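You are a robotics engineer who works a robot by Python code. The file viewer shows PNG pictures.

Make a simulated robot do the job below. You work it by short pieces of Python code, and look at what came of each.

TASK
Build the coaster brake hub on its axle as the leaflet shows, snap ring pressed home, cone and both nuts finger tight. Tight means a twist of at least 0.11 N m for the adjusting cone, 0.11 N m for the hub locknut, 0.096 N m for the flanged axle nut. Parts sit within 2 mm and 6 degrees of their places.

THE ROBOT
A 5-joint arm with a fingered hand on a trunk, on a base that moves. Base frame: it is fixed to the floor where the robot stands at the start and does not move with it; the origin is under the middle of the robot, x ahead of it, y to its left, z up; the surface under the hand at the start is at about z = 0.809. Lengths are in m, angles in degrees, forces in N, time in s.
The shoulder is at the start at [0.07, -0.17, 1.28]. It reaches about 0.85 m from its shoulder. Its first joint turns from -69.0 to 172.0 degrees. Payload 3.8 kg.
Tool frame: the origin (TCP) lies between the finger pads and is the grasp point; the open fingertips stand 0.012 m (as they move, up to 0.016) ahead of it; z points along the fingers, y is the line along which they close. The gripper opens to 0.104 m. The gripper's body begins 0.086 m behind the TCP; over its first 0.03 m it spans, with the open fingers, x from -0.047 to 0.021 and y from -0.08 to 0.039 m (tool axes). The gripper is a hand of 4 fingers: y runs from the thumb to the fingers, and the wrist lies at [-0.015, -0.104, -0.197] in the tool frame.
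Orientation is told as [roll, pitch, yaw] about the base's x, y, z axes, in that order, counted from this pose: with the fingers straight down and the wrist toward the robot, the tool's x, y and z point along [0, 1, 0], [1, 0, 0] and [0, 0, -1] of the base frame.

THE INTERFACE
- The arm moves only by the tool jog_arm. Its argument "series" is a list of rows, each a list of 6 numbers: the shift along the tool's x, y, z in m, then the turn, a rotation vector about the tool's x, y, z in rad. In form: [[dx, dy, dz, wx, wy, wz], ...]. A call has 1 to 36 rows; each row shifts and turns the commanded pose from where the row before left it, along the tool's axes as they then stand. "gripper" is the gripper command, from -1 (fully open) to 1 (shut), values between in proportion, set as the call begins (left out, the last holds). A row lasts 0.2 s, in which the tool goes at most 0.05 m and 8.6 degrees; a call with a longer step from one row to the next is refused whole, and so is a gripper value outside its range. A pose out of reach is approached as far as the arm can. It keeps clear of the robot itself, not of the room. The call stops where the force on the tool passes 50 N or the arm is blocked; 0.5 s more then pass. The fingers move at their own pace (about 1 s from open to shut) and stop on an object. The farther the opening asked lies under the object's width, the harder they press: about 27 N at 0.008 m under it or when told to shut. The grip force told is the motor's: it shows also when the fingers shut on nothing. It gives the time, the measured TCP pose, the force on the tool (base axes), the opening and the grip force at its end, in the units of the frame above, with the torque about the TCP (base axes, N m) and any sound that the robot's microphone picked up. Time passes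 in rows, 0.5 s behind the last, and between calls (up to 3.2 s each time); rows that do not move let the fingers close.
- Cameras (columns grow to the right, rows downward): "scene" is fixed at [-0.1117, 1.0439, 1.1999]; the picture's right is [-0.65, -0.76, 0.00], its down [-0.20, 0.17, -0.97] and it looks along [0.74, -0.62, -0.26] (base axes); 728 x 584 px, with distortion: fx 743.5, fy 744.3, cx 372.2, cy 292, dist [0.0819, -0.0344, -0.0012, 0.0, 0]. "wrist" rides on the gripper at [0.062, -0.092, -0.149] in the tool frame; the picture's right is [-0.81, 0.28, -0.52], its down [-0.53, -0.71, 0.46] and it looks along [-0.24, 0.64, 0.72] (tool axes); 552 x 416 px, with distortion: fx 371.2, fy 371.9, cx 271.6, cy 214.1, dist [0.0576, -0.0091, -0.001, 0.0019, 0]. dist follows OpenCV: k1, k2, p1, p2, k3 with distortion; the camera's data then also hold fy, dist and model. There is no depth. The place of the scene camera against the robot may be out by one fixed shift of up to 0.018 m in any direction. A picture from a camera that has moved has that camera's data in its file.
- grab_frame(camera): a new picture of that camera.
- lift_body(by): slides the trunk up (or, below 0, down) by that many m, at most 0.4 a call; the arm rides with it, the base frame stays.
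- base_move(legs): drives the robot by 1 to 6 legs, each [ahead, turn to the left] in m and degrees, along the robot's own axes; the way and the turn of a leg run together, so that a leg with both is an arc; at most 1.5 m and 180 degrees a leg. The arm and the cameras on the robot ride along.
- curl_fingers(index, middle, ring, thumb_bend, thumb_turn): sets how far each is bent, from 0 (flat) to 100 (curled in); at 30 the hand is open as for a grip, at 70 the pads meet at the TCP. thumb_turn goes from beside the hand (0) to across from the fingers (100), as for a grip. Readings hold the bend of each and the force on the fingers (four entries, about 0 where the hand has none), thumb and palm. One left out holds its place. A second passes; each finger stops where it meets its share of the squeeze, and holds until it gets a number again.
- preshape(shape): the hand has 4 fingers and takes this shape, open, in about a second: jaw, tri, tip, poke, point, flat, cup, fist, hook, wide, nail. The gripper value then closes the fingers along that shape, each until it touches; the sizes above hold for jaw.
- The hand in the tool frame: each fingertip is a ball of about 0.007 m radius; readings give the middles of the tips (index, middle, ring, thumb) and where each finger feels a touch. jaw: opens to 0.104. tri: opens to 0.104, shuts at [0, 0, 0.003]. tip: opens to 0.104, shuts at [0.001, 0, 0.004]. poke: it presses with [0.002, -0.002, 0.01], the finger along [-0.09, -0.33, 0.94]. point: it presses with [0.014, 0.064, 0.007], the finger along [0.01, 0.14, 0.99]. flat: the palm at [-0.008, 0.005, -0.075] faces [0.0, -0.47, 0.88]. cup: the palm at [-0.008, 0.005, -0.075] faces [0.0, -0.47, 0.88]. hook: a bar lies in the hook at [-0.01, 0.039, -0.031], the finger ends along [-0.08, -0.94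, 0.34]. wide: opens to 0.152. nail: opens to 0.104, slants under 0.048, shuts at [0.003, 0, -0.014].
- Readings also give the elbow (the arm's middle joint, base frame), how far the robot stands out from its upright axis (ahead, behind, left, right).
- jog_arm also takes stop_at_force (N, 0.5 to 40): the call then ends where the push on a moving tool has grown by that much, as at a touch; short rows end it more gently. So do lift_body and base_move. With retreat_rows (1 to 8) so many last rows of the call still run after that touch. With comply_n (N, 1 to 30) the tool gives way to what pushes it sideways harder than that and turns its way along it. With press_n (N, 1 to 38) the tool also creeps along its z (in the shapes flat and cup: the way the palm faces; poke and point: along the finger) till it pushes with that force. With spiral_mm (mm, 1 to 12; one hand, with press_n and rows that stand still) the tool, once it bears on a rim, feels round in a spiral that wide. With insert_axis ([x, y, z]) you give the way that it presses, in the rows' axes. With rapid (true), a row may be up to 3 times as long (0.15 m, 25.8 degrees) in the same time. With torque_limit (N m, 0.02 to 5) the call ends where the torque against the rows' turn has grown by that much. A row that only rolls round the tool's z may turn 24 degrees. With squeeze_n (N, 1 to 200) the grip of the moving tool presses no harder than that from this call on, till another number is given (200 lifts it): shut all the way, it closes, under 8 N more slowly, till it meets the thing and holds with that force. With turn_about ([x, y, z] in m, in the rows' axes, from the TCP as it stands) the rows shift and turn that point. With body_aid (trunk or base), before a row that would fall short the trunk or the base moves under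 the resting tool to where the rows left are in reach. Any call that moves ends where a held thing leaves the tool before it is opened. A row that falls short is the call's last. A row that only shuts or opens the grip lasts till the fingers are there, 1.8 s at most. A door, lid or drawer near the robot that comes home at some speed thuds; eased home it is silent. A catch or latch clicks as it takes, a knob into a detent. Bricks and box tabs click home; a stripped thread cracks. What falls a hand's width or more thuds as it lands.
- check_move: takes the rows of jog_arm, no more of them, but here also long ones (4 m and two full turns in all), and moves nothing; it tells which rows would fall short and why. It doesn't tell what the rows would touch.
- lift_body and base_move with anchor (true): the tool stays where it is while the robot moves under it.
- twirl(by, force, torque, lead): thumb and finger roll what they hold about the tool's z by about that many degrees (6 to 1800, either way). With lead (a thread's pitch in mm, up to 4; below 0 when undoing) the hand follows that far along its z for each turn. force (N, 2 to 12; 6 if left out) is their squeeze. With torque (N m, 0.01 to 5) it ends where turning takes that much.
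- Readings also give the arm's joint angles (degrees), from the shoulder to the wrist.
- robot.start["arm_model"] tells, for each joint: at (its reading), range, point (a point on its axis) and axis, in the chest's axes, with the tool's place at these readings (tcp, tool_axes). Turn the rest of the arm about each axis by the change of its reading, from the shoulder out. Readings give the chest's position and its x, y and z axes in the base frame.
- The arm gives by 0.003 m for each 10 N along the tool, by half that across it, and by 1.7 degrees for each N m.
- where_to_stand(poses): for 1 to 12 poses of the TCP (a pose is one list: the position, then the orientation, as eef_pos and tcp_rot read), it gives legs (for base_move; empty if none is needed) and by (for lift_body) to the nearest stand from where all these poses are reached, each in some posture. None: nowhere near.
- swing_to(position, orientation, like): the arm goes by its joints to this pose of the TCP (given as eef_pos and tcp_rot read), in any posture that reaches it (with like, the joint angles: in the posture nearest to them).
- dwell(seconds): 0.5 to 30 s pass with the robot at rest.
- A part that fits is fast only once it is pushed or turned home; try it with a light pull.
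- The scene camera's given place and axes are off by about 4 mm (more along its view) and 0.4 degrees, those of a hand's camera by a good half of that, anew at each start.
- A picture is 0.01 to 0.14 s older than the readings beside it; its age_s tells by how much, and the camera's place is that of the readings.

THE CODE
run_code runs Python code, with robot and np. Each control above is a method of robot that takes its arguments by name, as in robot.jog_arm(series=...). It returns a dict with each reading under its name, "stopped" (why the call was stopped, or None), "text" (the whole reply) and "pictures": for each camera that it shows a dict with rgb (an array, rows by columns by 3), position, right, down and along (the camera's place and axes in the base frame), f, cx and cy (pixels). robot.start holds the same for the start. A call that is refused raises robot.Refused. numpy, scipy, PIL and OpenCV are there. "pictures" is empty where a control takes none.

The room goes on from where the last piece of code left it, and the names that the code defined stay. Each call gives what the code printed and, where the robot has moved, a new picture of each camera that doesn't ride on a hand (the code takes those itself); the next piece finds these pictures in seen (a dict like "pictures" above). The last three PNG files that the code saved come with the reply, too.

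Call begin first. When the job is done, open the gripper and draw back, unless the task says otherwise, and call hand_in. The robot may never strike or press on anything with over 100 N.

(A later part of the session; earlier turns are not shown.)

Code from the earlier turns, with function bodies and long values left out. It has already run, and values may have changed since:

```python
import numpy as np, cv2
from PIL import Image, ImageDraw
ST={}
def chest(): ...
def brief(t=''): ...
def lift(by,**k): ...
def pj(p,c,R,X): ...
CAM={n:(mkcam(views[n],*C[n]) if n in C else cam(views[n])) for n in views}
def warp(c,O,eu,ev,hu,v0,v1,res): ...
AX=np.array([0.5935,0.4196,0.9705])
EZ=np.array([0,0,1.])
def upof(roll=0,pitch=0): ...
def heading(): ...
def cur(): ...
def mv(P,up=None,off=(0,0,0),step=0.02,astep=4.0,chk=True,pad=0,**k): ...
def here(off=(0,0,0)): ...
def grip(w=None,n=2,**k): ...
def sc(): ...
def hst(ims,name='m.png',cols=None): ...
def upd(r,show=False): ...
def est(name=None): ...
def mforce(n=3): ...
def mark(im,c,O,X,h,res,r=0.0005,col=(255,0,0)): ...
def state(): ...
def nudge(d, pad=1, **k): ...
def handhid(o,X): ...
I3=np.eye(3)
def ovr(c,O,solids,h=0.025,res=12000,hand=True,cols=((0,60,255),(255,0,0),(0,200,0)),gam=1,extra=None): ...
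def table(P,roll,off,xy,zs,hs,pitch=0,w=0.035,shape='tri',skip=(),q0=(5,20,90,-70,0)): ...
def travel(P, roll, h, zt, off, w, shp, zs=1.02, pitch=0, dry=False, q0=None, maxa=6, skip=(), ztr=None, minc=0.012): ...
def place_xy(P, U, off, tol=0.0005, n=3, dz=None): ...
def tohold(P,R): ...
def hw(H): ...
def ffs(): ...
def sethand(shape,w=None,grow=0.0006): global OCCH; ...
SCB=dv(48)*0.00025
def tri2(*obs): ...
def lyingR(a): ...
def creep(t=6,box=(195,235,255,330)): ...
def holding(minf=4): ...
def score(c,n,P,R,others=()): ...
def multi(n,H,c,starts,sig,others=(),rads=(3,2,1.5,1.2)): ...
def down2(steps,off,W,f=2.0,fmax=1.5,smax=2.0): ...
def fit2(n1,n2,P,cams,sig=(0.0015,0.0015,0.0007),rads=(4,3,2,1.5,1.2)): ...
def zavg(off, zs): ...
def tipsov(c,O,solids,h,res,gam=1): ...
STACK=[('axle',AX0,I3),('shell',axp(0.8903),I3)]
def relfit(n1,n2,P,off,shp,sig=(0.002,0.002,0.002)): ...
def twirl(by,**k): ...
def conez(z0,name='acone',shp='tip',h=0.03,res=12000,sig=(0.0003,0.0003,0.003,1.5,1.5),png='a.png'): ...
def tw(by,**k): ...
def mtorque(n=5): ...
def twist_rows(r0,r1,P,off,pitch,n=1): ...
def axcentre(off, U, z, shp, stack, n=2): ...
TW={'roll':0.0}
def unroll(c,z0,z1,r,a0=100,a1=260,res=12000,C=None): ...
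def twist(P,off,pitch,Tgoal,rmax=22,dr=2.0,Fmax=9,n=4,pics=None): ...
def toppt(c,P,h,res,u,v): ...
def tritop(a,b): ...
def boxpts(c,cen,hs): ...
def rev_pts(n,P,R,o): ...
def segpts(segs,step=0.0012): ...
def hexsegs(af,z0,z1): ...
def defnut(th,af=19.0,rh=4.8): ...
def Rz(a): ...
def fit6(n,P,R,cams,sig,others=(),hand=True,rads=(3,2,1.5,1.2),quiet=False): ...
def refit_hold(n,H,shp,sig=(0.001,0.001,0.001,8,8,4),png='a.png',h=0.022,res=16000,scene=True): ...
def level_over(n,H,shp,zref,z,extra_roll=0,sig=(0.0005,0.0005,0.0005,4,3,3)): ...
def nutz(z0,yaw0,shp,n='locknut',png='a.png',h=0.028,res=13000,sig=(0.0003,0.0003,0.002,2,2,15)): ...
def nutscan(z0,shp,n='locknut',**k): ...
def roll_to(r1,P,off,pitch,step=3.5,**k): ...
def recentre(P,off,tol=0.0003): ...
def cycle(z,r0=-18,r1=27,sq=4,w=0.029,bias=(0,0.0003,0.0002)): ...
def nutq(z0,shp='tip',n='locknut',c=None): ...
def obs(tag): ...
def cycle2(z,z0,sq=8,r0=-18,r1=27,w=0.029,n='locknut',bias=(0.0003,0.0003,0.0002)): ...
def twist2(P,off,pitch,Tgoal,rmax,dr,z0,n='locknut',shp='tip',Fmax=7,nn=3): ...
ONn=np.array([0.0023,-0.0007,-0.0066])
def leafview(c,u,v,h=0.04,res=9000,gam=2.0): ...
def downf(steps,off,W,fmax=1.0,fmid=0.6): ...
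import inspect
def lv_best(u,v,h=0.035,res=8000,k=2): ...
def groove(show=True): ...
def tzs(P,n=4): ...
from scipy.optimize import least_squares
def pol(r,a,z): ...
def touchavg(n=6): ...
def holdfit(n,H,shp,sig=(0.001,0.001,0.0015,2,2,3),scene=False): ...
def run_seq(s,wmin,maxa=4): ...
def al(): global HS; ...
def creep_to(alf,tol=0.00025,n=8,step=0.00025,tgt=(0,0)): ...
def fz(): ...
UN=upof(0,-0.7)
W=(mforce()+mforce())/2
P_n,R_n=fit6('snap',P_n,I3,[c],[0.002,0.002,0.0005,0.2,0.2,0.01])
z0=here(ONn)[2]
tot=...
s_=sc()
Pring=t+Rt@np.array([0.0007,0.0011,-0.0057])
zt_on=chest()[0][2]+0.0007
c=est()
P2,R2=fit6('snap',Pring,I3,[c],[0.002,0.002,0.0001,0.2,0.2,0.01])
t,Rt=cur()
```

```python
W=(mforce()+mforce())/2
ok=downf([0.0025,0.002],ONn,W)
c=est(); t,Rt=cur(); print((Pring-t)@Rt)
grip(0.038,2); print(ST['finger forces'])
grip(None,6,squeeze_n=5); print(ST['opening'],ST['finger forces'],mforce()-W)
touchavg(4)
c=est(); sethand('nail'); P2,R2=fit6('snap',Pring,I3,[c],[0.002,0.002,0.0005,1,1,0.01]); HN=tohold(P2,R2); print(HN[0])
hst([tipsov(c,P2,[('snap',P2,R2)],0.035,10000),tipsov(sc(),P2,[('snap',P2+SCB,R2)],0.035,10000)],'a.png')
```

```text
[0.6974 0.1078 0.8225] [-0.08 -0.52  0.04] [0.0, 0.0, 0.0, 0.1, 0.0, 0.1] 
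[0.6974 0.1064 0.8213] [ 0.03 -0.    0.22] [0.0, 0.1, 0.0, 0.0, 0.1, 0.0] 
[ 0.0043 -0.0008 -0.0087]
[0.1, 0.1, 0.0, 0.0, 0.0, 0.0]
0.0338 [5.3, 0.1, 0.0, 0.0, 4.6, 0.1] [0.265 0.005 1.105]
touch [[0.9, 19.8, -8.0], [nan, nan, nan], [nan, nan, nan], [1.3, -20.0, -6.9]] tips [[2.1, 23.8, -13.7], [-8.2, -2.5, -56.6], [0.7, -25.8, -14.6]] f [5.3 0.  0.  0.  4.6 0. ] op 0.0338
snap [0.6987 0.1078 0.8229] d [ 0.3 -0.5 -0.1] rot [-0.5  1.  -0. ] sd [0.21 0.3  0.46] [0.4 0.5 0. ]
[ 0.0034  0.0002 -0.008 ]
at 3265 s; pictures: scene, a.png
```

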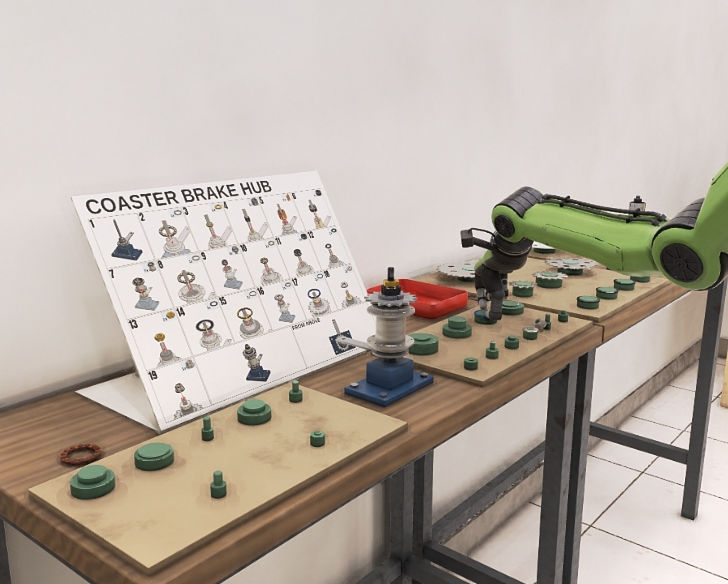

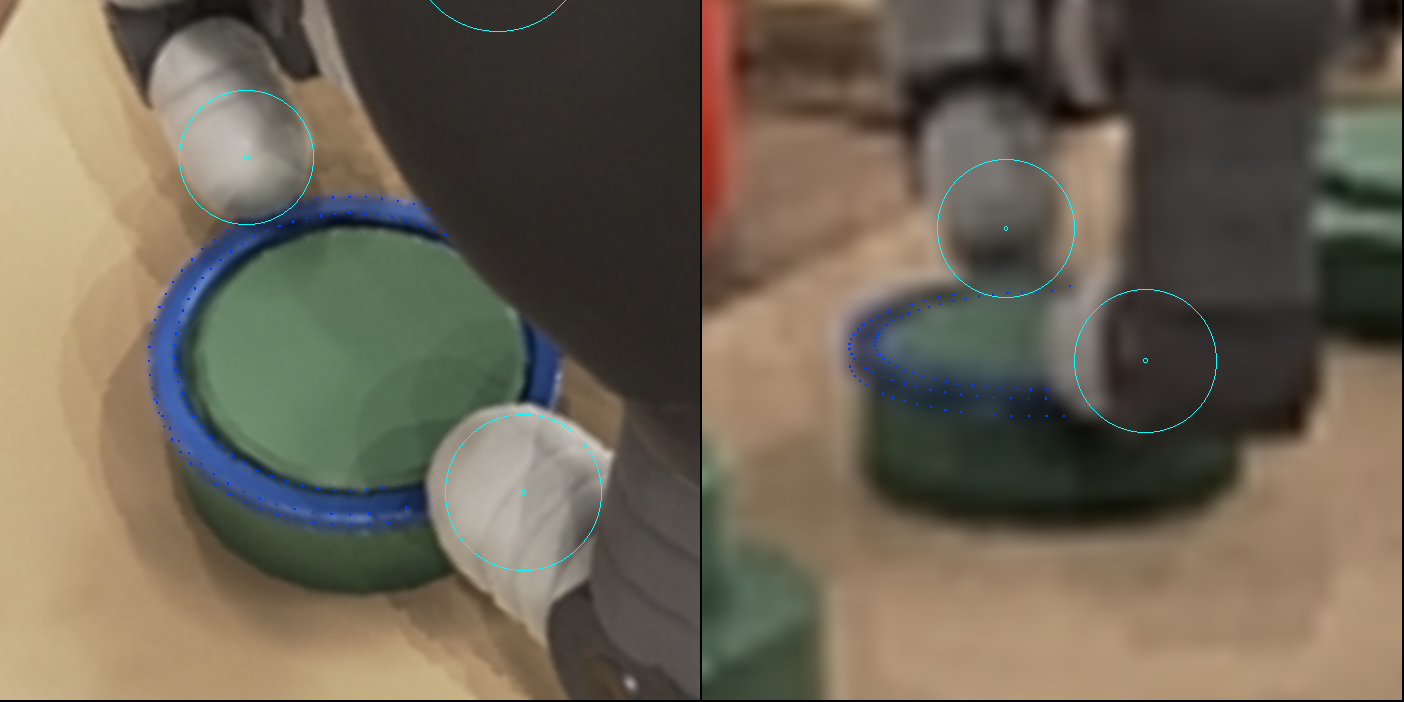

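```python
lift(0.002); print(mforce()-W,ST['finger forces']); lift(0.002); lift(0.003); print(mforce()-W)
touchavg(4)
HN,c,P2,R2=holdfit('snap',HN,'nail',sig=(0.001,0.001,0.001,3,3,0.01))
upd(robot.dwell(seconds=15))
HN,c,P2,R2=holdfit('snap',HN,'nail',sig=(0.001,0.001,0.001,3,3,0.01))
touchavg(4)
hst([tipsov(c,P2,[('snap',P2,R2)],0.035,10000),tipsov(sc(),P2,[('snap',P2+SCB,R2)],0.035,10000)],'a.png')
```

```text
[-0.195 -0.135  0.165] [4.6, 0.0, 0.1, 0.0, 4.8, 0.0]
[-0.075  0.175  0.045]
touch [[1.0, 19.7, -7.0], [nan, nan, nan], [nan, nan, nan], [2.4, -19.5, -6.7]] tips [[2.1, 23.8, -13.7], [-8.2, -2.5, -56.6], [1.6, -25.6, -14.0]] f [5.1 0.  0.  0.  5.  0. ] op 0.0333
hold [ 4.  -0.4 -7.8] axis [0.2 0.2] world tilt [-0.3  0.4] yaw -0.0 [0.6997 0.1081 0.829 ]
hold [ 3.7 -0.4 -7.8] axis [-0.6 -0.2] world tilt [-1.1 -0.1] yaw -0.0 [0.6996 0.1079 0.8289]
touch [[0.9, 19.6, -7.7], [nan, nan, nan], [nan, nan, nan], [2.0, -20.0, -7.1]] tips [[1.8, 24.1, -14.1], [-8.2, -2.5, -56.6], [1.8, -25.7, -14.3]] f [4.8 0.  0.  0.  4.6 0.1] op 0.0345
at 3287 s; pictures: scene, a.png
```

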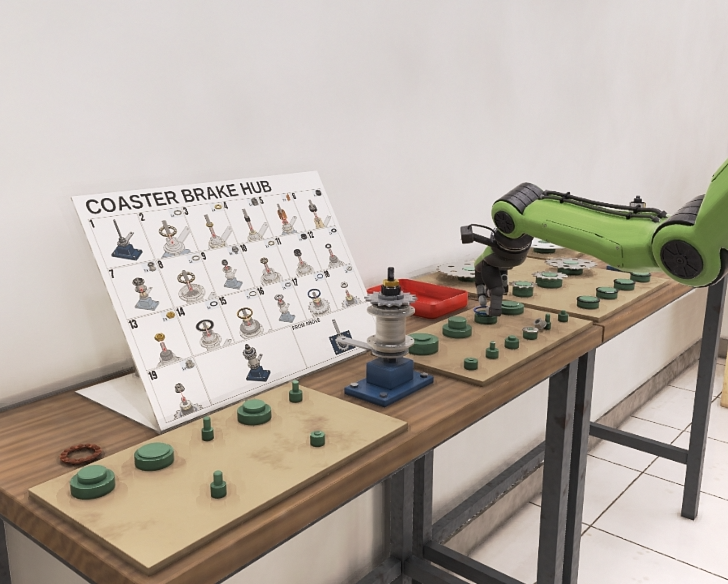

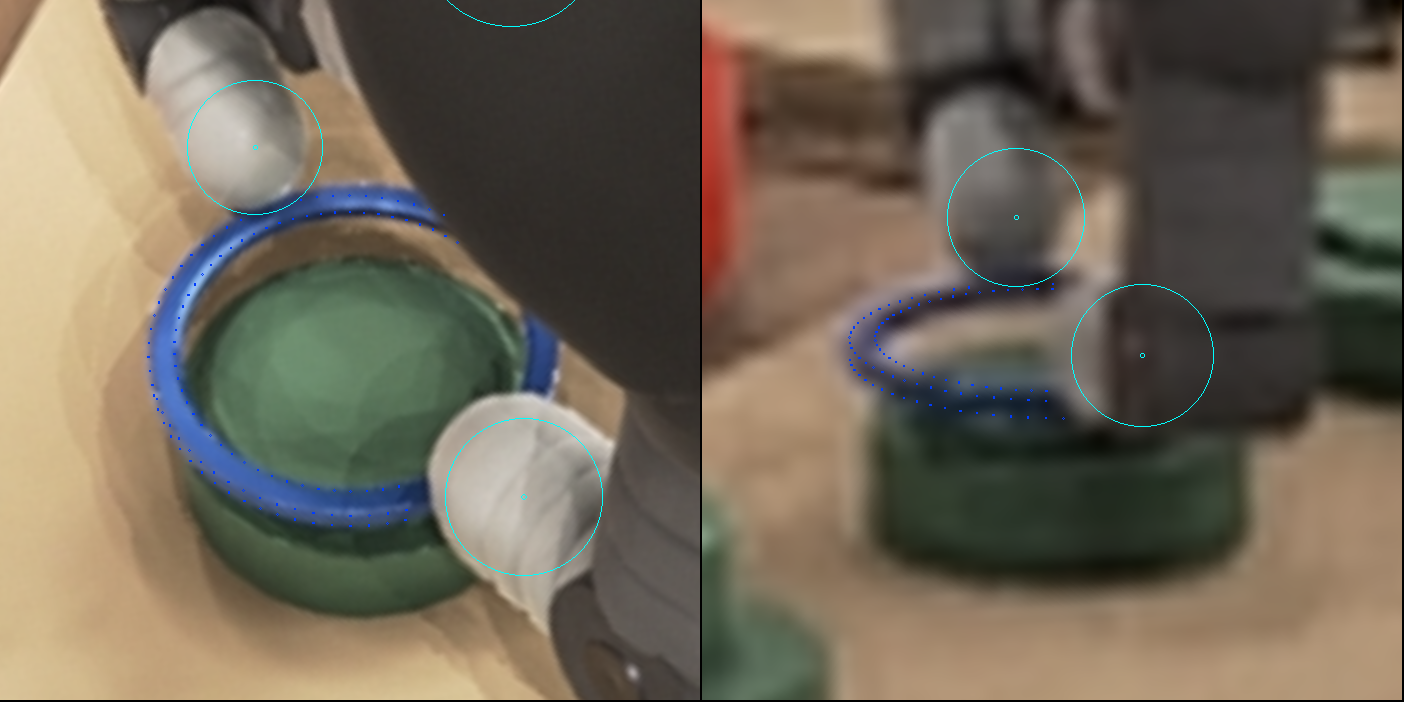

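```python
def holdfit2(n,H,shp,sig=(0.0015,0.0015,0.0015,6,6,0.01),c=None):
    c=c or est(); sethand(shp); P,R=hw(H); out=[]
    for dz in (0,0.001):
        for rx,ry in ((0,0),(4,0),(-4,0),(0,4),(0,-4)):
            Rr=cv2.Rodrigues(np.radians([rx,ry,0.0]))[0]@R
            P2,R2=fit6(n,P+[0,0,dz],Rr,[c],list(sig),quiet=True,rads=(4,3,2,1.5,1.2))
            out.append((score(c,n,P2,R2),P2,R2))
    out.sort(key=lambda o:-o[0]); s0,P2,R2=out[0]; H2=tohold(P2,R2)
    print('score %.2f hold'%s0,np.round(H2[0]*1e3,1),'axis',np.round(np.degrees(H2[1][:2,2]),1),'world tilt',np.round(np.degrees(R2[:2,2]),1),np.round(P2,4))
    return H2,c,P2,R2
HN,c1,P2,R2=holdfit2('snap',HN,'nail')
upd(robot.dwell(seconds=10))
HN,c,P2,R2=holdfit2('snap',HN,'nail')
touchavg(4)
hst([tipsov(c1,P2,[('snap',P2,R2)],0.03,10000),tipsov(c,P2,[('snap',P2,R2)],0.03,10000),tipsov(sc(),P2,[('snap',P2+SCB,R2)],0.03,10000)],'a.png')
```

```text
score 0.49 hold [ 3.9 -1.  -8.7] axis [2.6 0.6] world tilt [1.4 2.2] [0.6992 0.1084 0.8298]
score 0.49 hold [ 4.4 -2.1 -9.5] axis [-0.2  3.1] world tilt [ 1.8 -1.6] [0.6986 0.1094 0.8306]
touch [[1.0, 20.0, -7.8], [nan, nan, nan], [nan, nan, nan], [1.9, -19.8, -7.0]] tips [[1.8, 24.1, -14.1], [-8.2, -2.5, -56.6], [1.8, -25.7, -14.3]] f [3.9 0.  0.  0.  3.8 0.1] op 0.0343
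at 3299 s; pictures: scene, a.png
```

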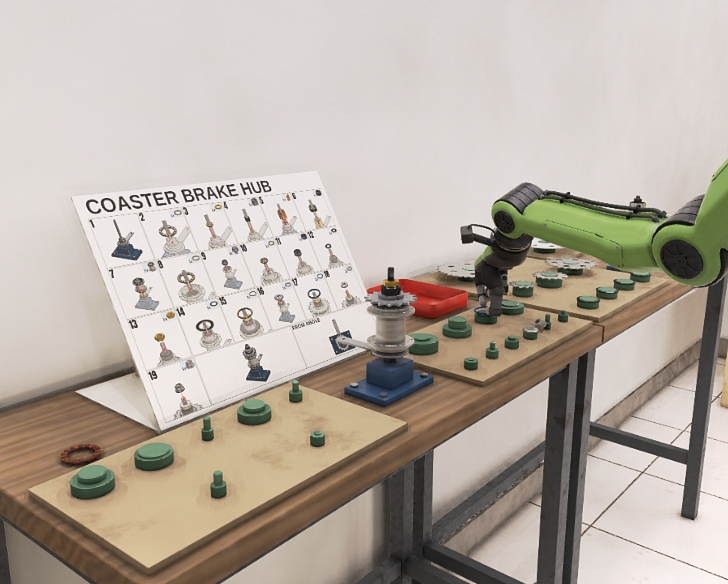

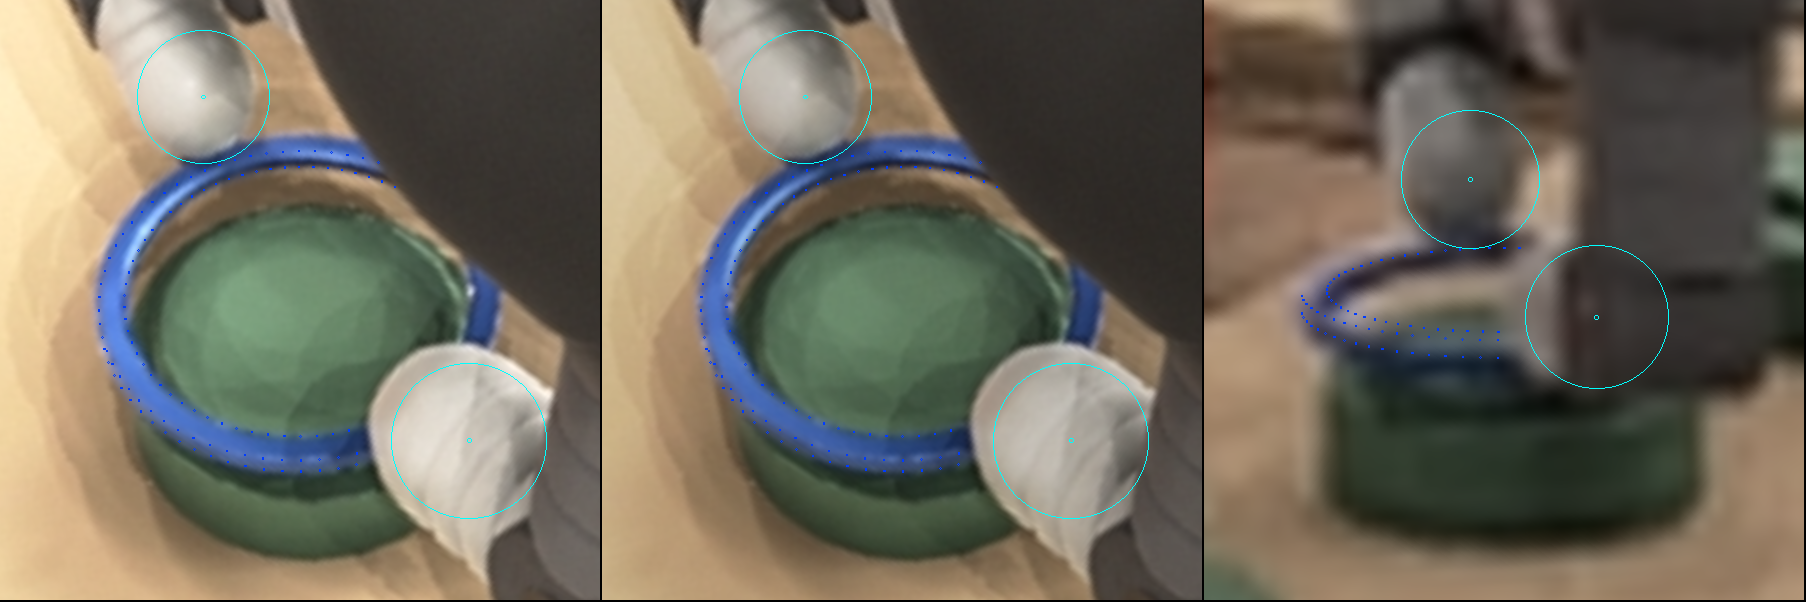

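```python
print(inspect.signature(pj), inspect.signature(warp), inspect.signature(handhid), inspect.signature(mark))
def viewbasis(c,O):
    o=np.array(c['position']); f=O-o; f/=np.linalg.norm(f); eu=np.cross(f,EZ); eu/=np.linalg.norm(eu); ev=np.cross(eu,f); return o,f,eu,ev
def bluepts(c,O,h=0.028,res=10000,thr=0.17,hand=True):
    a=ovr(c,O,[],h,res).astype(float); o,f,eu,ev=viewbasis(c,O)
    a=cv2.GaussianBlur(a,(0,0),1.5)
    b=(a[...,2]-a[...,0])/(a.sum(2)/3+30)
    bg=cv2.erode(b,np.ones((15,15))); fg=cv2.dilate(b,np.ones((15,15)))
    m=((b>(bg+fg)/2)&(fg>0.35)&(fg-bg>0.35))|(b>0.55)
    cs,_=cv2.findContours(m.astype(np.uint8),cv2.RETR_LIST,cv2.CHAIN_APPROX_NONE)
    p=np.vstack([c_[:,0,:] for c_ in cs if len(c_)>60])[::4].astype(float)
    X=O+np.outer(p[:,0]/res-h,eu)+np.outer(h-p[:,1]/res,ev)
    if hand:
        k=~handhid(o,X+0.0*f)
        for sft in (eu,-eu,ev,-ev): k&=~handhid(o,X+0.0015*sft)
        X=X[k]; p=p[k]
    D=X-o; D/=np.linalg.norm(D,axis=1)[:,None]
    return o,D,p
TH=np.radians(np.arange(0,360,1.0)); CIRC=np.c_[np.cos(TH),np.sin(TH),0*TH]
def torres(o,D,P,R,Rm,a):
    Q=P+(CIRC*Rm)@R.T-o
    d2=(Q*Q).sum(1)[None,:]-(D@Q.T)**2
    return np.sqrt(np.maximum(d2.min(1),0))-a
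def torfit(cs,P,R,sig=(2,2,2,8,8),Rm=0.01875,a=0.0014,free=False,hand=True,ws=None,show=None):
    obs=[bluepts(c,P,hand=hand) for c in cs]; ws=ws or [1]*len(cs)
    def pose(x): return P+x[:3]*1e-3, cv2.Rodrigues(np.radians([x[3],x[4],0.0]))[0]@R
    def fun(x):
        P2,R2=pose(x); r_=[torres(o,D,P2,R2,Rm+x[5]*1e-3,a+x[6]*1e-3)*1e3/0.25*w for (o,D,_),w in zip(obs,ws)]
        return np.concatenate(r_+[x[:5]/np.array(sig),x[5:]/(1 if free else 1e-3)])
    r=least_squares(fun,np.zeros(7),loss='cauchy',f_scale=1.0,diff_step=None,x_scale=1.0)
    P2,R2=pose(r.x); rr=[np.median(np.abs(torres(o,D,P2,R2,Rm+r.x[5]*1e-3,a+r.x[6]*1e-3)))*1e3 for o,D,_ in obs]
    print('torus',np.round(P2,4),'tilt',np.round(np.degrees(R2[:2,2]),1),'R,a',np.round([Rm*1e3+r.x[5],a*1e3+r.x[6]],2),'med',np.round(rr,2),[len(o_[1]) for o_ in obs])
    if show:
        ims=[]
        for c,(o,D,p) in zip(cs,obs):
            im=Image.fromarray(ovr(c,P,[],0.028,10000)); d=ImageDraw.Draw(im)
            for q in p: d.point(tuple(q),fill=(255,0,0))
            mark(im,c,P,P2+(CIRC[::6]*Rm)@R2.T,0.028,10000,0.0001,(255,255,0)); ims.append(np.array(im))
        hst(ims,show)
    return P2,R2
for n in ('cap1','bw1','r6'): torfit([CAM[n]],np.r_[0.6965,0.1088,0.8243],I3,sig=(2,2,0.01,5,5),free=True,hand=False)
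c=est(); sethand('nail'); P2,R2=hw(HN)
P3,R3=torfit([c],P2,I3,show='a.png'); print(tohold(P3,R3)[0])
```

```text
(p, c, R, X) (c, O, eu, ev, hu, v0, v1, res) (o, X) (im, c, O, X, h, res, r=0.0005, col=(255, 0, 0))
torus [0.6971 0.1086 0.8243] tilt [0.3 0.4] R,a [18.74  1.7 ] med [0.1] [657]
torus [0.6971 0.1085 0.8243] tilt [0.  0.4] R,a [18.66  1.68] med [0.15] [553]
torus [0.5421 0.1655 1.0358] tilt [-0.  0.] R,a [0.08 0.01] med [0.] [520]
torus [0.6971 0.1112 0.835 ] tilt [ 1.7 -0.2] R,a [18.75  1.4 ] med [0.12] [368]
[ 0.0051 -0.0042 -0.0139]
at 3299 s; pictures: a.png
```

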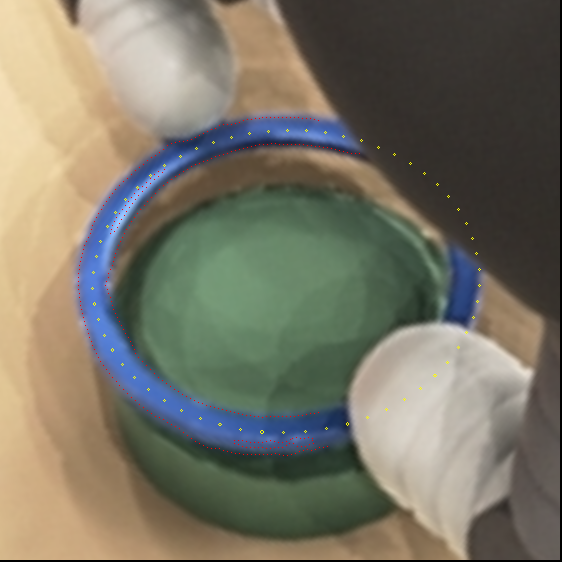

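```python
def bluepts(c,O,h=0.028,res=10000,hand=True,thr=None):
    a=ovr(c,O,[],h,res).astype(float); o,f,eu,ev=viewbasis(c,O)
    a=cv2.GaussianBlur(a,(0,0),1.5)
    b=(a[...,2]-(a[...,0]+a[...,1])/2)/(a.sum(2)/3+30)
    K=cv2.getStructuringElement(cv2.MORPH_ELLIPSE,(31,31))
    bg=cv2.erode(b,K); fg=cv2.dilate(b,K)
    m=(b>0.5*bg+0.5*np.minimum(fg,0.7))&(fg>0.2)&(fg-bg>0.25)
    cs,_=cv2.findContours(m.astype(np.uint8),cv2.RETR_LIST,cv2.CHAIN_APPROX_NONE)
    p=np.vstack([c_[:,0,:] for c_ in cs if len(c_)>150])[::4].astype(float)
    X=O+np.outer(p[:,0]/res-h,eu)+np.outer(h-p[:,1]/res,ev)
    if hand:
        k=~handhid(o,X)
        X=X[k]; p=p[k]
    D=X-o; D/=np.linalg.norm(D,axis=1)[:,None]
    return o,D,p
def torfit(cs,P,R,sig=(2,2,2,8,8),Rm=0.01872,a=0.0015,free=False,hand=True,ws=None,show=None,offs=None,quiet=False):
    offs=offs or [np.zeros(3)]*len(cs)
    obs=[bluepts(c,P+of,hand=hand) for c,of in zip(cs,offs)]; ws=ws or [1]*len(cs); n=len(cs)
    def pose(x): return P+x[:3]*1e-3, cv2.Rodrigues(np.radians([x[3],x[4],0.0]))[0]@R
    def fun(x,s):
        P2,R2=pose(x); r_=[]
        for i,((o,D,_),w,of) in enumerate(zip(obs,ws,offs)):
            r=torres(o,D,P2+of,R2,Rm+x[5]*1e-3,a+x[6+i]*1e-3)*1e3/s
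            r_.append(np.sign(r)*np.sqrt(np.log1p(r*r))*w*0.5)
        return np.concatenate(r_+[x[:5]/np.array(sig),[x[5]/(1 if free else 1e-3)],x[6:]/0.2])
    x=np.zeros(6+n)
    for s in (0.8,0.3): x=least_squares(fun,x,args=(s,),diff_step=None).x
    P2,R2=pose(x); rr=[np.median(np.abs(torres(o,D,P2+of,R2,Rm+x[5]*1e-3,a+x[6+i]*1e-3)))*1e3 for i,((o,D,_),of) in enumerate(zip(obs,offs))]
    if not quiet: print('torus',np.round(P2,4),'tilt',np.round(np.degrees(R2[:2,2]),1),'R',round(Rm*1e3+x[5],2),'a',np.round(a*1e3+x[6:],2),'med',np.round(rr,2),[len(o_[1]) for o_ in obs])
    if show:
        ims=[]
        for c,(o,D,p),of in zip(cs,obs,offs):
            im=Image.fromarray(ovr(c,P+of,[],0.028,10000)); d=ImageDraw.Draw(im)
            for q in p: d.point(tuple(q),fill=(255,0,0))
            mark(im,c,P+of,P2+of+(CIRC[::6]*Rm)@R2.T,0.028,10000,0.0001,(255,255,0)); ims.append(np.array(im))
        hst(ims,show)
    return P2,R2
for n in ('cap1','bw1'): torfit([CAM[n]],np.r_[0.6965,0.1088,0.8243],I3,sig=(2,2,0.01,5,5),free=True,hand=False)
c=est(); sethand('nail'); t,Rt=cur(); P2=t+Rt@np.array([0.0035,0,-0.0083])
P3,R3=torfit([c],P2,I3,sig=(1.5,1,0.7,8,8)); print(tohold(P3,R3)[0])
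P3,R3=torfit([c,sc()],P2,I3,sig=(1.5,1,0.7,8,8),ws=[1,0.3],offs=[np.zeros(3),SCB],show='a.png'); print(tohold(P3,R3))
```

```text
torus [0.6971 0.1086 0.8243] tilt [-0.1  0.5] R 18.73 a [1.7] med [0.09] [656]
torus [0.6969 0.1084 0.8243] tilt [-1.1 -0.2] R 18.66 a [1.64] med [0.16] [669]
torus [0.6994 0.1079 0.8296] tilt [0.4 3. ] R 18.72 a [1.58] med [0.08] [315]
[ 0.0036 -0.0006 -0.0084]
torus [0.6993 0.108  0.8297] tilt [0.5 3. ] R 18.72 a [1.58 1.49] med [0.08 0.47] [315, 113]
(array([ 0.0036, -0.0007, -0.0086]), array([[ 0.5662,  0.8228,  0.0489],
       [ 0.824 , -0.5665, -0.0106],
       [ 0.019 ,  0.0462, -0.9987]]))
at 3299 s; pictures: a.png
```

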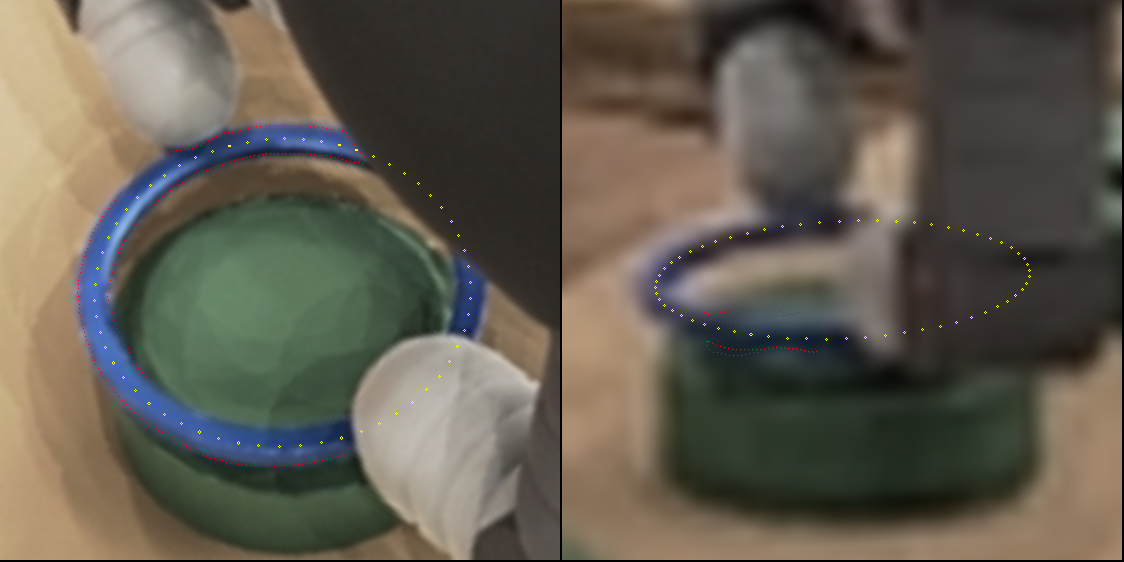

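```python
HN=tohold(P3,R3)
print(ST['finger forces'])
s=travel(np.r_[AX[:2],0.99],4,heading(),1.45,HN[0],0.034,'nail',zs=1.0,pitch=0.0,dry=True)
for x in s: print(round(x[0],1),round(x[2],3),np.round(x[3]))
lift(0.02); print(ST['finger forces'])
s=travel(np.r_[AX[:2],0.99],4,heading(),1.45,HN[0],0.034,'nail',zs=1.0,pitch=0.0,dry=True)
ok=run_seq(s,0.031,maxa=3); brief()
if ok:
    c=est(); sethand('nail'); P2,R2=hw(HN)
    P3,R3=torfit([c,sc()],P2,R2,sig=(1.5,1,0.7,8,8),ws=[1,0.3],offs=[np.zeros(3),SCB],show='a.png'); HN=tohold(P3,R3); print(HN[0],np.degrees(HN[1][:2,2]))
```

```text
[3.9, 0.0, 0.0, 0.1, 3.8, 0.1]
travel (0.0325, (32.5, 'thumb0', 'axle'), (0.114, 'wrist-axle'), [0.606, 0.394, 0.987]) 0.982 psi 10.3 q [15.0, -2.0, 90.0, -68.0, 3.0] end (0.024, (24.0, 'thumb0', 'axle'), (0.105, 'wrist-axle'))
12.0 1.262 [ 30.  26.  63. -65.  39.]
12.0 1.46 [ 30.  26.  63. -65.  39.]
12.0 1.46 [ 15.  -2.  90. -68.   3.]
12.0 1.46 [ 15.  -2.  90. -68.   3.]
12.0 1.45 [ 15.  -2.  90. -68.   3.]
[3.8, 0.0, 0.0, 0.0, 3.8, 0.0]
travel (0.0323, (32.3, 'thumb0', 'axle'), (0.114, 'wrist-axle'), [0.607, 0.394, 0.987]) 0.982 psi 10.2 q [15.0, -2.0, 90.0, -68.0, 3.0] end (0.024, (24.0, 'thumb0', 'axle'), (0.105, 'wrist-axle'))
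up 0.0343 [3.9, 0.0, 0.0, 0.0, 3.8, 0.0] 
arm 0.0343 [5.0, 0.0, 0.0, 0.0, 4.8, 0.0] 
down 0.0343 [4.9, 0.1, 0.1, 0.1, 4.8, 0.1] 
 t 3307.2 p [0.5925, 0.4174, 0.982] rpy [4.1, 0.0, 10.1] F [-1.0, 0.0, -0.3] T [0.01, -0.05, -0.05] op 0.0343 g 5.0 q [15.1, -2.3, 89.8, -67.8, 3.2] base [0.0074, 0.4178, 11.8] cz 1.4519
torus [0.5928 0.4195 0.9902] tilt [2.  0.9] R 18.72 a [1.4  1.25] med [0.16 0.4 ] [323, 322]
[ 0.0037  0.0001 -0.0085] [4.6332 2.0718]
at 3307 s; pictures: scene, a.png
```

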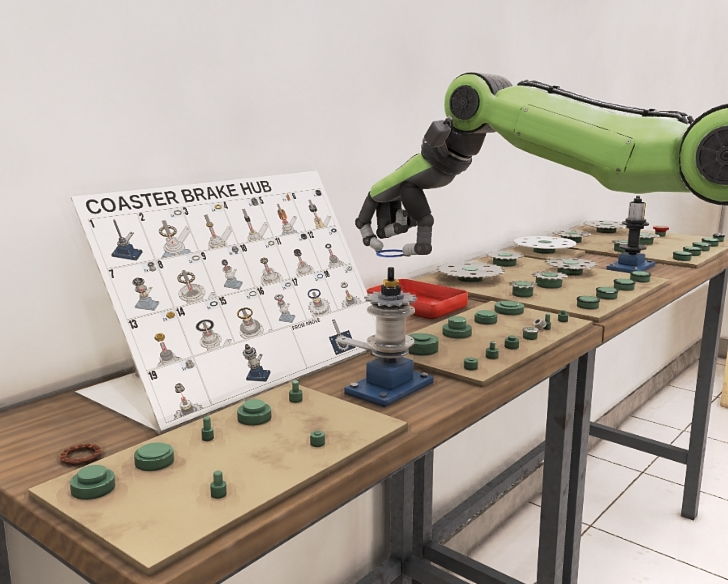

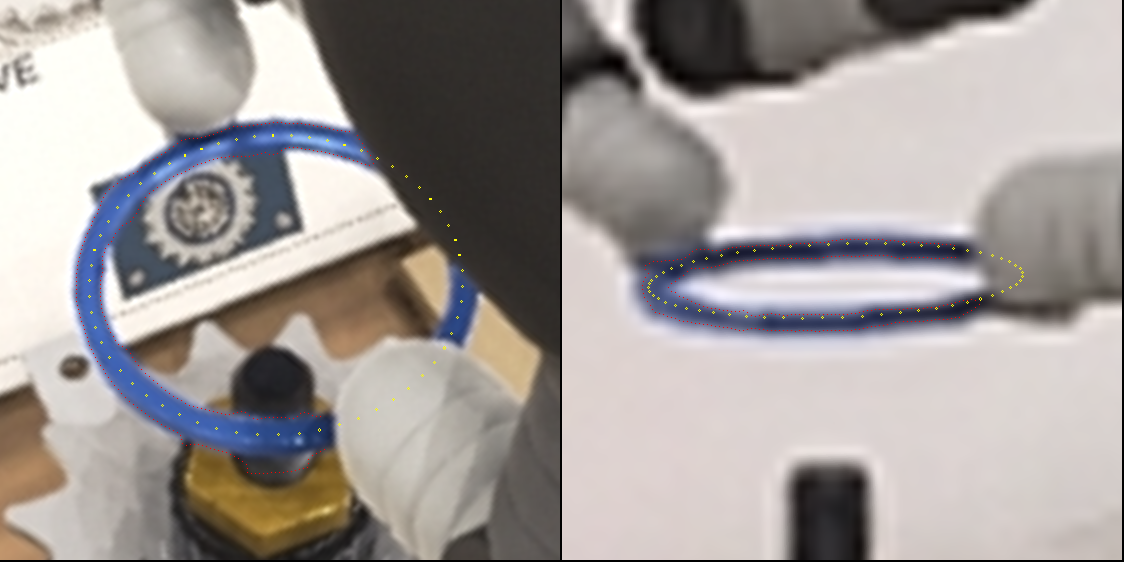

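```python
HN=(np.array([0.0036,-0.0003,-0.0085]),HN[1])
UN=upof(4.5,-1.4)
mv(np.r_[AX[:2],0.988],UN,HN[0],1); place_xy(np.r_[AX[:2],0.988],UN,HN[0])
def aln(show='a.png'):
    global HN
    c=est(); sethand('nail'); P2,R2=hw(HN)
    P3,R3=torfit([c,sc()],P2,R2,sig=(1,1,0.3,4,4),ws=[1,0.3],offs=[np.zeros(3),SCB],show=show,quiet=True); H=tohold(P3,R3)
    HN=((H[0]+HN[0])/2,H[1]); e=P3[:2]-AX[:2]
    print('n',c['n'],'off',np.round(e*1e3,2),'z %.4f'%P3[2],'tilt',np.round(np.degrees(R3[:2,2]),1),'hold',np.round(H[0]*1e3,1)); return e
e=aln()
W=(mforce()+mforce())/2
ok=downf([0.014,0.012,0.008,0.004,0.003,0.003],HN[0],W)
e=aln()
```

```text
n 55 off [0.49 0.47] z 0.9875 tilt [0.4 0.5] hold [ 3.7 -0.2 -8.6]
[0.5936 0.4214 0.974 ] [-0.22  0.33  0.05] [4.9, 0.0, 0.1, 0.0, 4.6, 0.0] 
[0.5937 0.4199 0.9608] [ 0.04  0.25 -0.2 ] [4.8, 0.0, 0.1, 0.0, 4.6, 0.0] 
[0.5929 0.421  0.954 ] [-0.32 -0.01 -0.06] [4.8, 0.0, 0.1, 0.0, 4.6, 0.0] 
[0.594  0.4213 0.9509] [-0.1   0.05  0.36] [4.7, 0.0, 0.0, 0.0, 4.6, 0.0] 
[0.5929 0.4202 0.9466] [-0.24  0.14  0.05] [4.7, 0.0, 0.0, 0.1, 4.7, 0.0] 
[0.5933 0.4202 0.9445] [-0.18  0.02 -0.2 ] [4.7, 0.0, 0.1, 0.1, 4.6, 0.0] 
n 42 off [-0.38  0.26] z 0.9438 tilt [-1.6  0.3] hold [ 3.8 -0.3 -8.5]
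at 3322 s; pictures: scene, a.png
```

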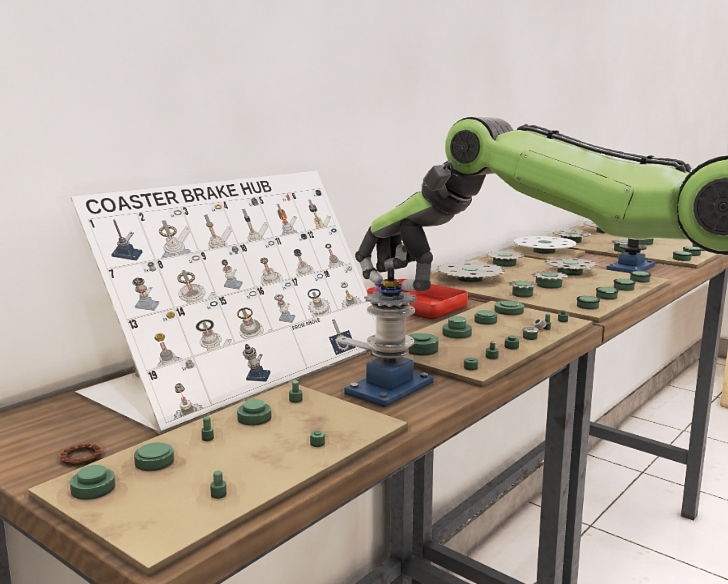

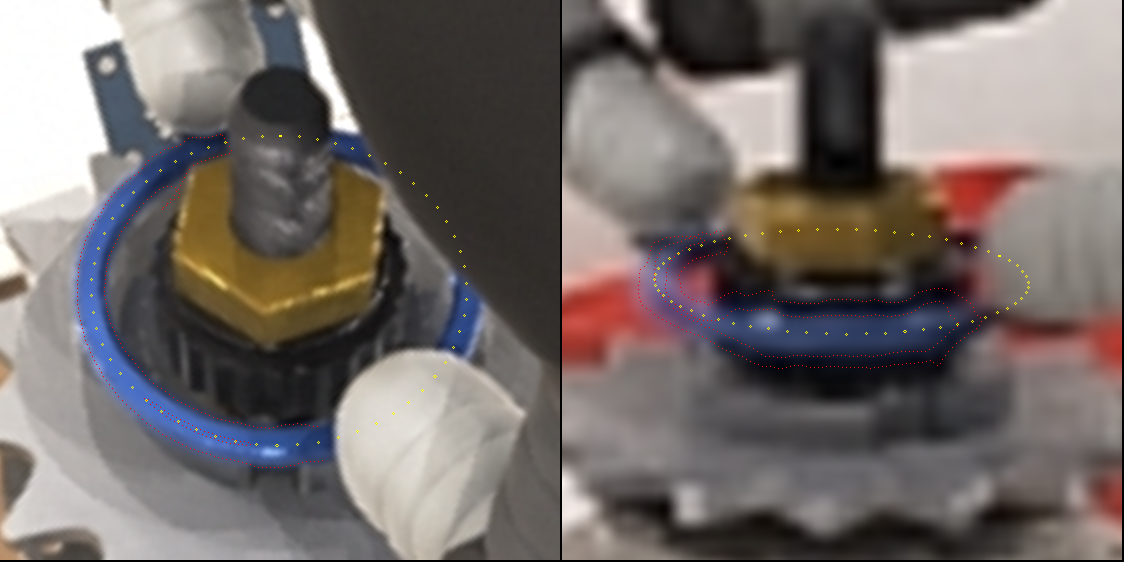

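```python
HN=(np.array([0.0037,-0.00025,-0.00855]),HN[1])
W=(mforce()+mforce()+mforce())/3
def snd(r): return [l for l in r['text'].split('\n') if 'sound' in l.lower() or 'click' in l.lower() or 'heard' in l.lower()]
est(); z0=here(HN[0])[2]; tot=0; print(here(HN[0]))
for d in [0.003,0.002]+[0.0008]*9:
    r=lift(-d); tot+=d; F=mforce()-W; print(round(z0-tot,4),np.round(F,2),ST['finger forces'],snd(r))
    if F[2]>1.2 or ST['finger forces'][1]>0.5: break
c=est(); print(here(HN[0])); touchavg(3)
O=np.r_[AX[:2],0.936]
hst([ovr(c,O,[],0.03,12000),ovr(sc(),O,[],0.03,12000)],'a.png')
```

```text
[0.5933 0.4197 0.9439]
0.9409 [ 0.24  0.33 -0.06] [4.7, 0.0, 0.0, 0.1, 4.5, 0.0] []
0.9389 [ 0.02 -0.06 -0.31] [4.7, 0.0, 0.0, 0.0, 4.7, 0.0] []
0.9381 [ 0.08  0.01 -0.28] [4.8, 0.1, 0.0, 0.0, 4.7, 0.0] []
0.9373 [-0.11  0.23  0.02] [4.4, 0.1, 0.1, 0.0, 4.2, 0.0] []
0.9365 [-0.17 -0.28  0.01] [4.5, 0.1, 0.0, 0.0, 4.2, 0.0] []
0.9357 [ 0.52 -0.14  0.81] [4.9, 0.0, 0.0, 0.0, 4.2, 0.0] []
0.9349 [ 0.42 -0.52  1.17] [5.3, 0.0, 0.1, 0.1, 4.5, 0.0] []
0.9341 [0.63 0.21 0.8 ] [5.2, 0.1, 0.0, 0.0, 4.6, 0.0] []
0.9333 [0.24 0.08 0.03] [4.9, 0.1, 0.0, 0.0, 4.6, 0.1] []
0.9325 [-0.04 -0.02  0.02] [5.0, 0.1, 0.0, 0.1, 4.6, 0.0] []
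0.9317 [-0.62 -0.84  1.7 ] [5.2, 0.1, 0.0, 0.1, 5.5, 0.1] []
[0.5938 0.42   0.9322]
touch [[0.7, 20.0, -7.8], [nan, nan, nan], [nan, nan, nan], [1.9, -20.0, -7.2]] tips [[2.5, 24.8, -13.9], [-8.2, -2.5, -56.6], [2.4, -25.1, -14.9]] f [5.1 0.  0.1 0.  5.1 0. ] op 0.0337
at 3339 s; pictures: scene, a.png
```

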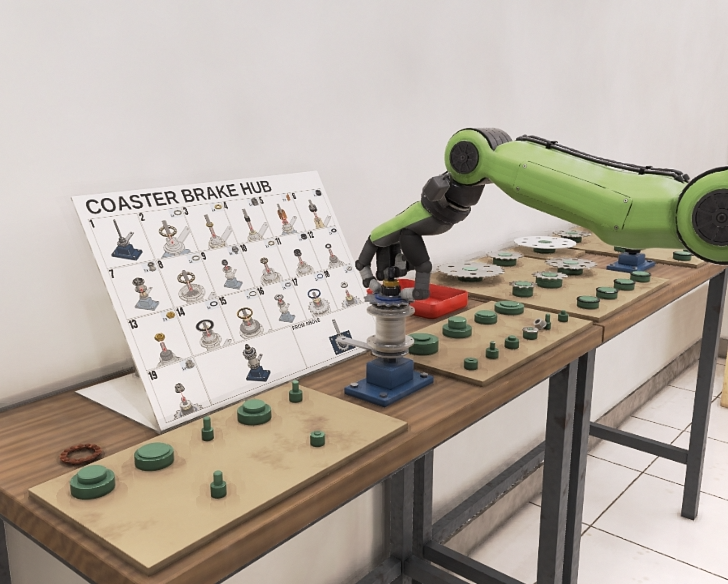

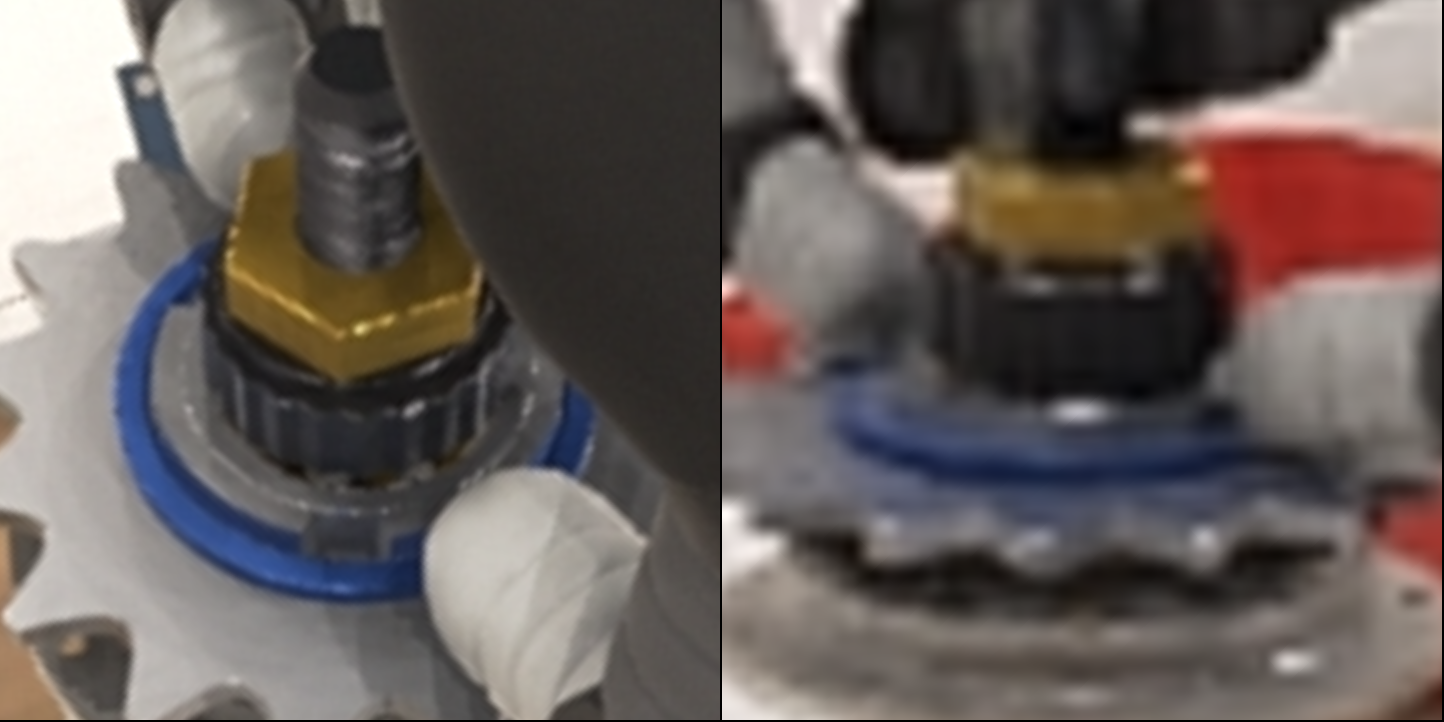

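```python
lift(0.0012); print(mforce()-W)
est(); Pr=here(HN[0]); print(Pr)
Pr=np.r_[AX[:2]+[0.0002,0.0002],0.9326]
for roll in (8,12,16,20):
    table(Pr,roll,HN[0],state()[1],[chest()[0][2]],[heading()],pitch=-1.4,w=0.042,shape='nail',skip=('hub2','hub5','hub6','hub'))
TW['roll']=4.5
for r1 in (8,11,14,16):
    roll_to(r1,Pr,HN[0],-1.4,step=1.5); F=mforce()-W; print(r1,np.round(F,2),ST['finger forces'],ST['opening'])
    if np.linalg.norm(F)>3: break
c=est(); print(here(HN[0]))
hst([ovr(c,O,[],0.03,12000),ovr(sc(),O,[],0.03,12000)],'a.png')
```

```text
[ 0.3167 -0.0533 -0.3833]
[0.5939 0.4199 0.933 ]
z 1.40 h 12 psi 4 [14.0, -2.0, 90.0, -65.0, 10.0] m 21 (0.056, 'wrist-axle') [(-2.7, 'middle0', 'hub4'), (-2.7, 'middle1', 'hub4')]
z 1.40 h 12 psi -1 [13.0, -2.0, 91.0, -64.0, 17.0] m 21 (0.057, 'wrist-axle') [(-1.5, 'middle0', 'hub4'), (-1.5, 'middle1', 'hub4')]
z 1.40 h 12 psi -6 [12.0, -1.0, 91.0, -62.0, 23.0] m 22 (0.058, 'wrist-axle') [(-0.2, 'middle0', 'hub4'), (-0.2, 'middle1', 'hub4')]
z 1.40 h 12 psi -10 [11.0, -1.0, 92.0, -60.0, 29.0] m 22 (0.06, 'wrist-axle') [(1.2, 'middle0', 'hub4'), (1.2, 'middle1', 'hub4')]
8 [-0.48  0.43  0.46] [4.4, 0.0, 0.0, 0.0, 4.8, 0.0] 0.0339
11 [-0.39 -0.26 -0.17] [4.5, 0.1, 0.0, 0.0, 4.9, 0.0] 0.0339
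14 [ 0.12 -0.1   0.15] [4.5, 0.0, 0.1, 0.1, 4.5, 0.1] 0.0339
16 [ 0.27 -0.38  2.39] [4.8, 0.1, 0.0, 0.1, 6.4, 0.0] 0.0335
[0.5931 0.4199 0.9326]
at 3347 s; pictures: scene, a.png
```

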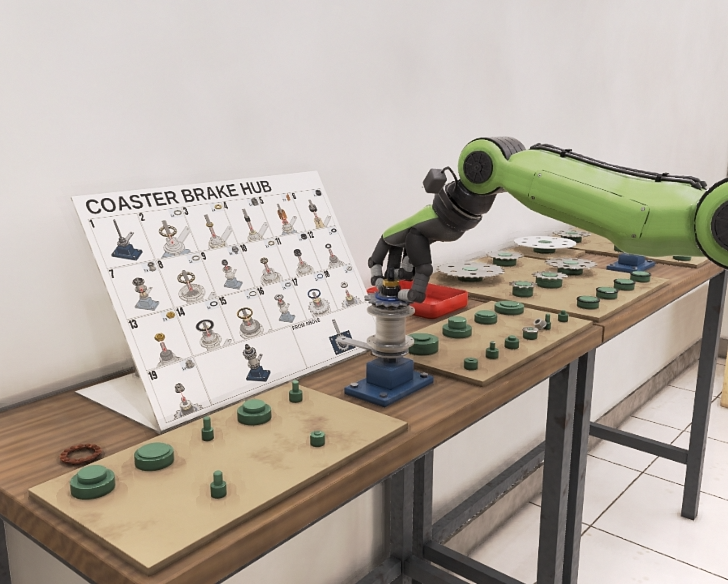

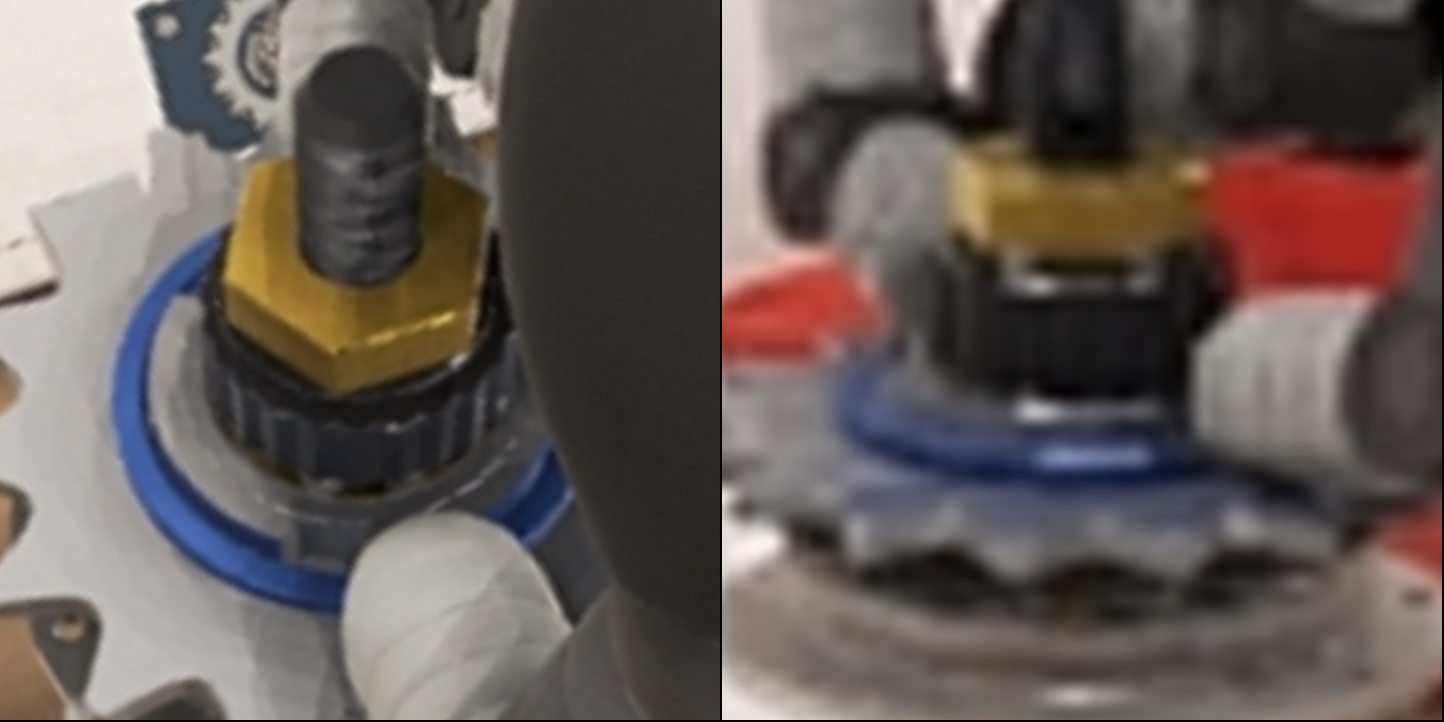

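```python
lift(0.0009)
r=grip(0.042,3); print(ST['opening'],ST['finger forces'],snd(r))
lift(0.008); print(ST['finger forces']); lift(0.03)
def chk_top(show='a.png'):
    c=est(); s_=sc(); sethand(SHP)
    out=[]
    for y in (-8,-4,0,4):
        P2,R2=fit6('sprocket',np.r_[AX[:2],0.9295],Rz(y),[c],[0.0005,0.0005,0.0007,1,1,4],STACK[:-1],quiet=True); out.append((score(c,'sprocket',P2,R2),P2,R2))
    out.sort(key=lambda o:-o[0]); s0,P2,R2=out[0]
    print('sprocket %.2f'%s0,np.round(P2,4),'yaw %.1f'%np.degrees(np.arctan2(R2[1,0],R2[0,0])),'tilt',np.round(np.degrees(R2[:2,2]),1))
    P3,R3=torfit([c],np.r_[AX[:2],0.932],I3,sig=(0.3,0.3,1.5,3,3))
    O=np.r_[AX[:2],0.934]
    hst([ovr(c,O,[('sprocket',P2,R2)],0.038,10000),ovr(s_,O,[],0.038,10000)],show)
    return c,s_
SHP='nail'
c,s_=chk_top(); CAM['snap0']=c; CAM['snap0s']=s_
```

```text
0.0416 [0.0, 0.1, 0.1, 0.0, 0.8, 0.0] []
[0.0, 0.0, 0.0, 0.0, 0.0, 0.1]
sprocket 0.54 [0.5928 0.42   0.9295] yaw -5.1 tilt [-0.3  0.1]
torus [0.5934 0.4201 0.9317] tilt [-2.7  1.6] R 18.72 a [1.38] med [0.26] [344]
at 3351 s; pictures: scene, a.png
```

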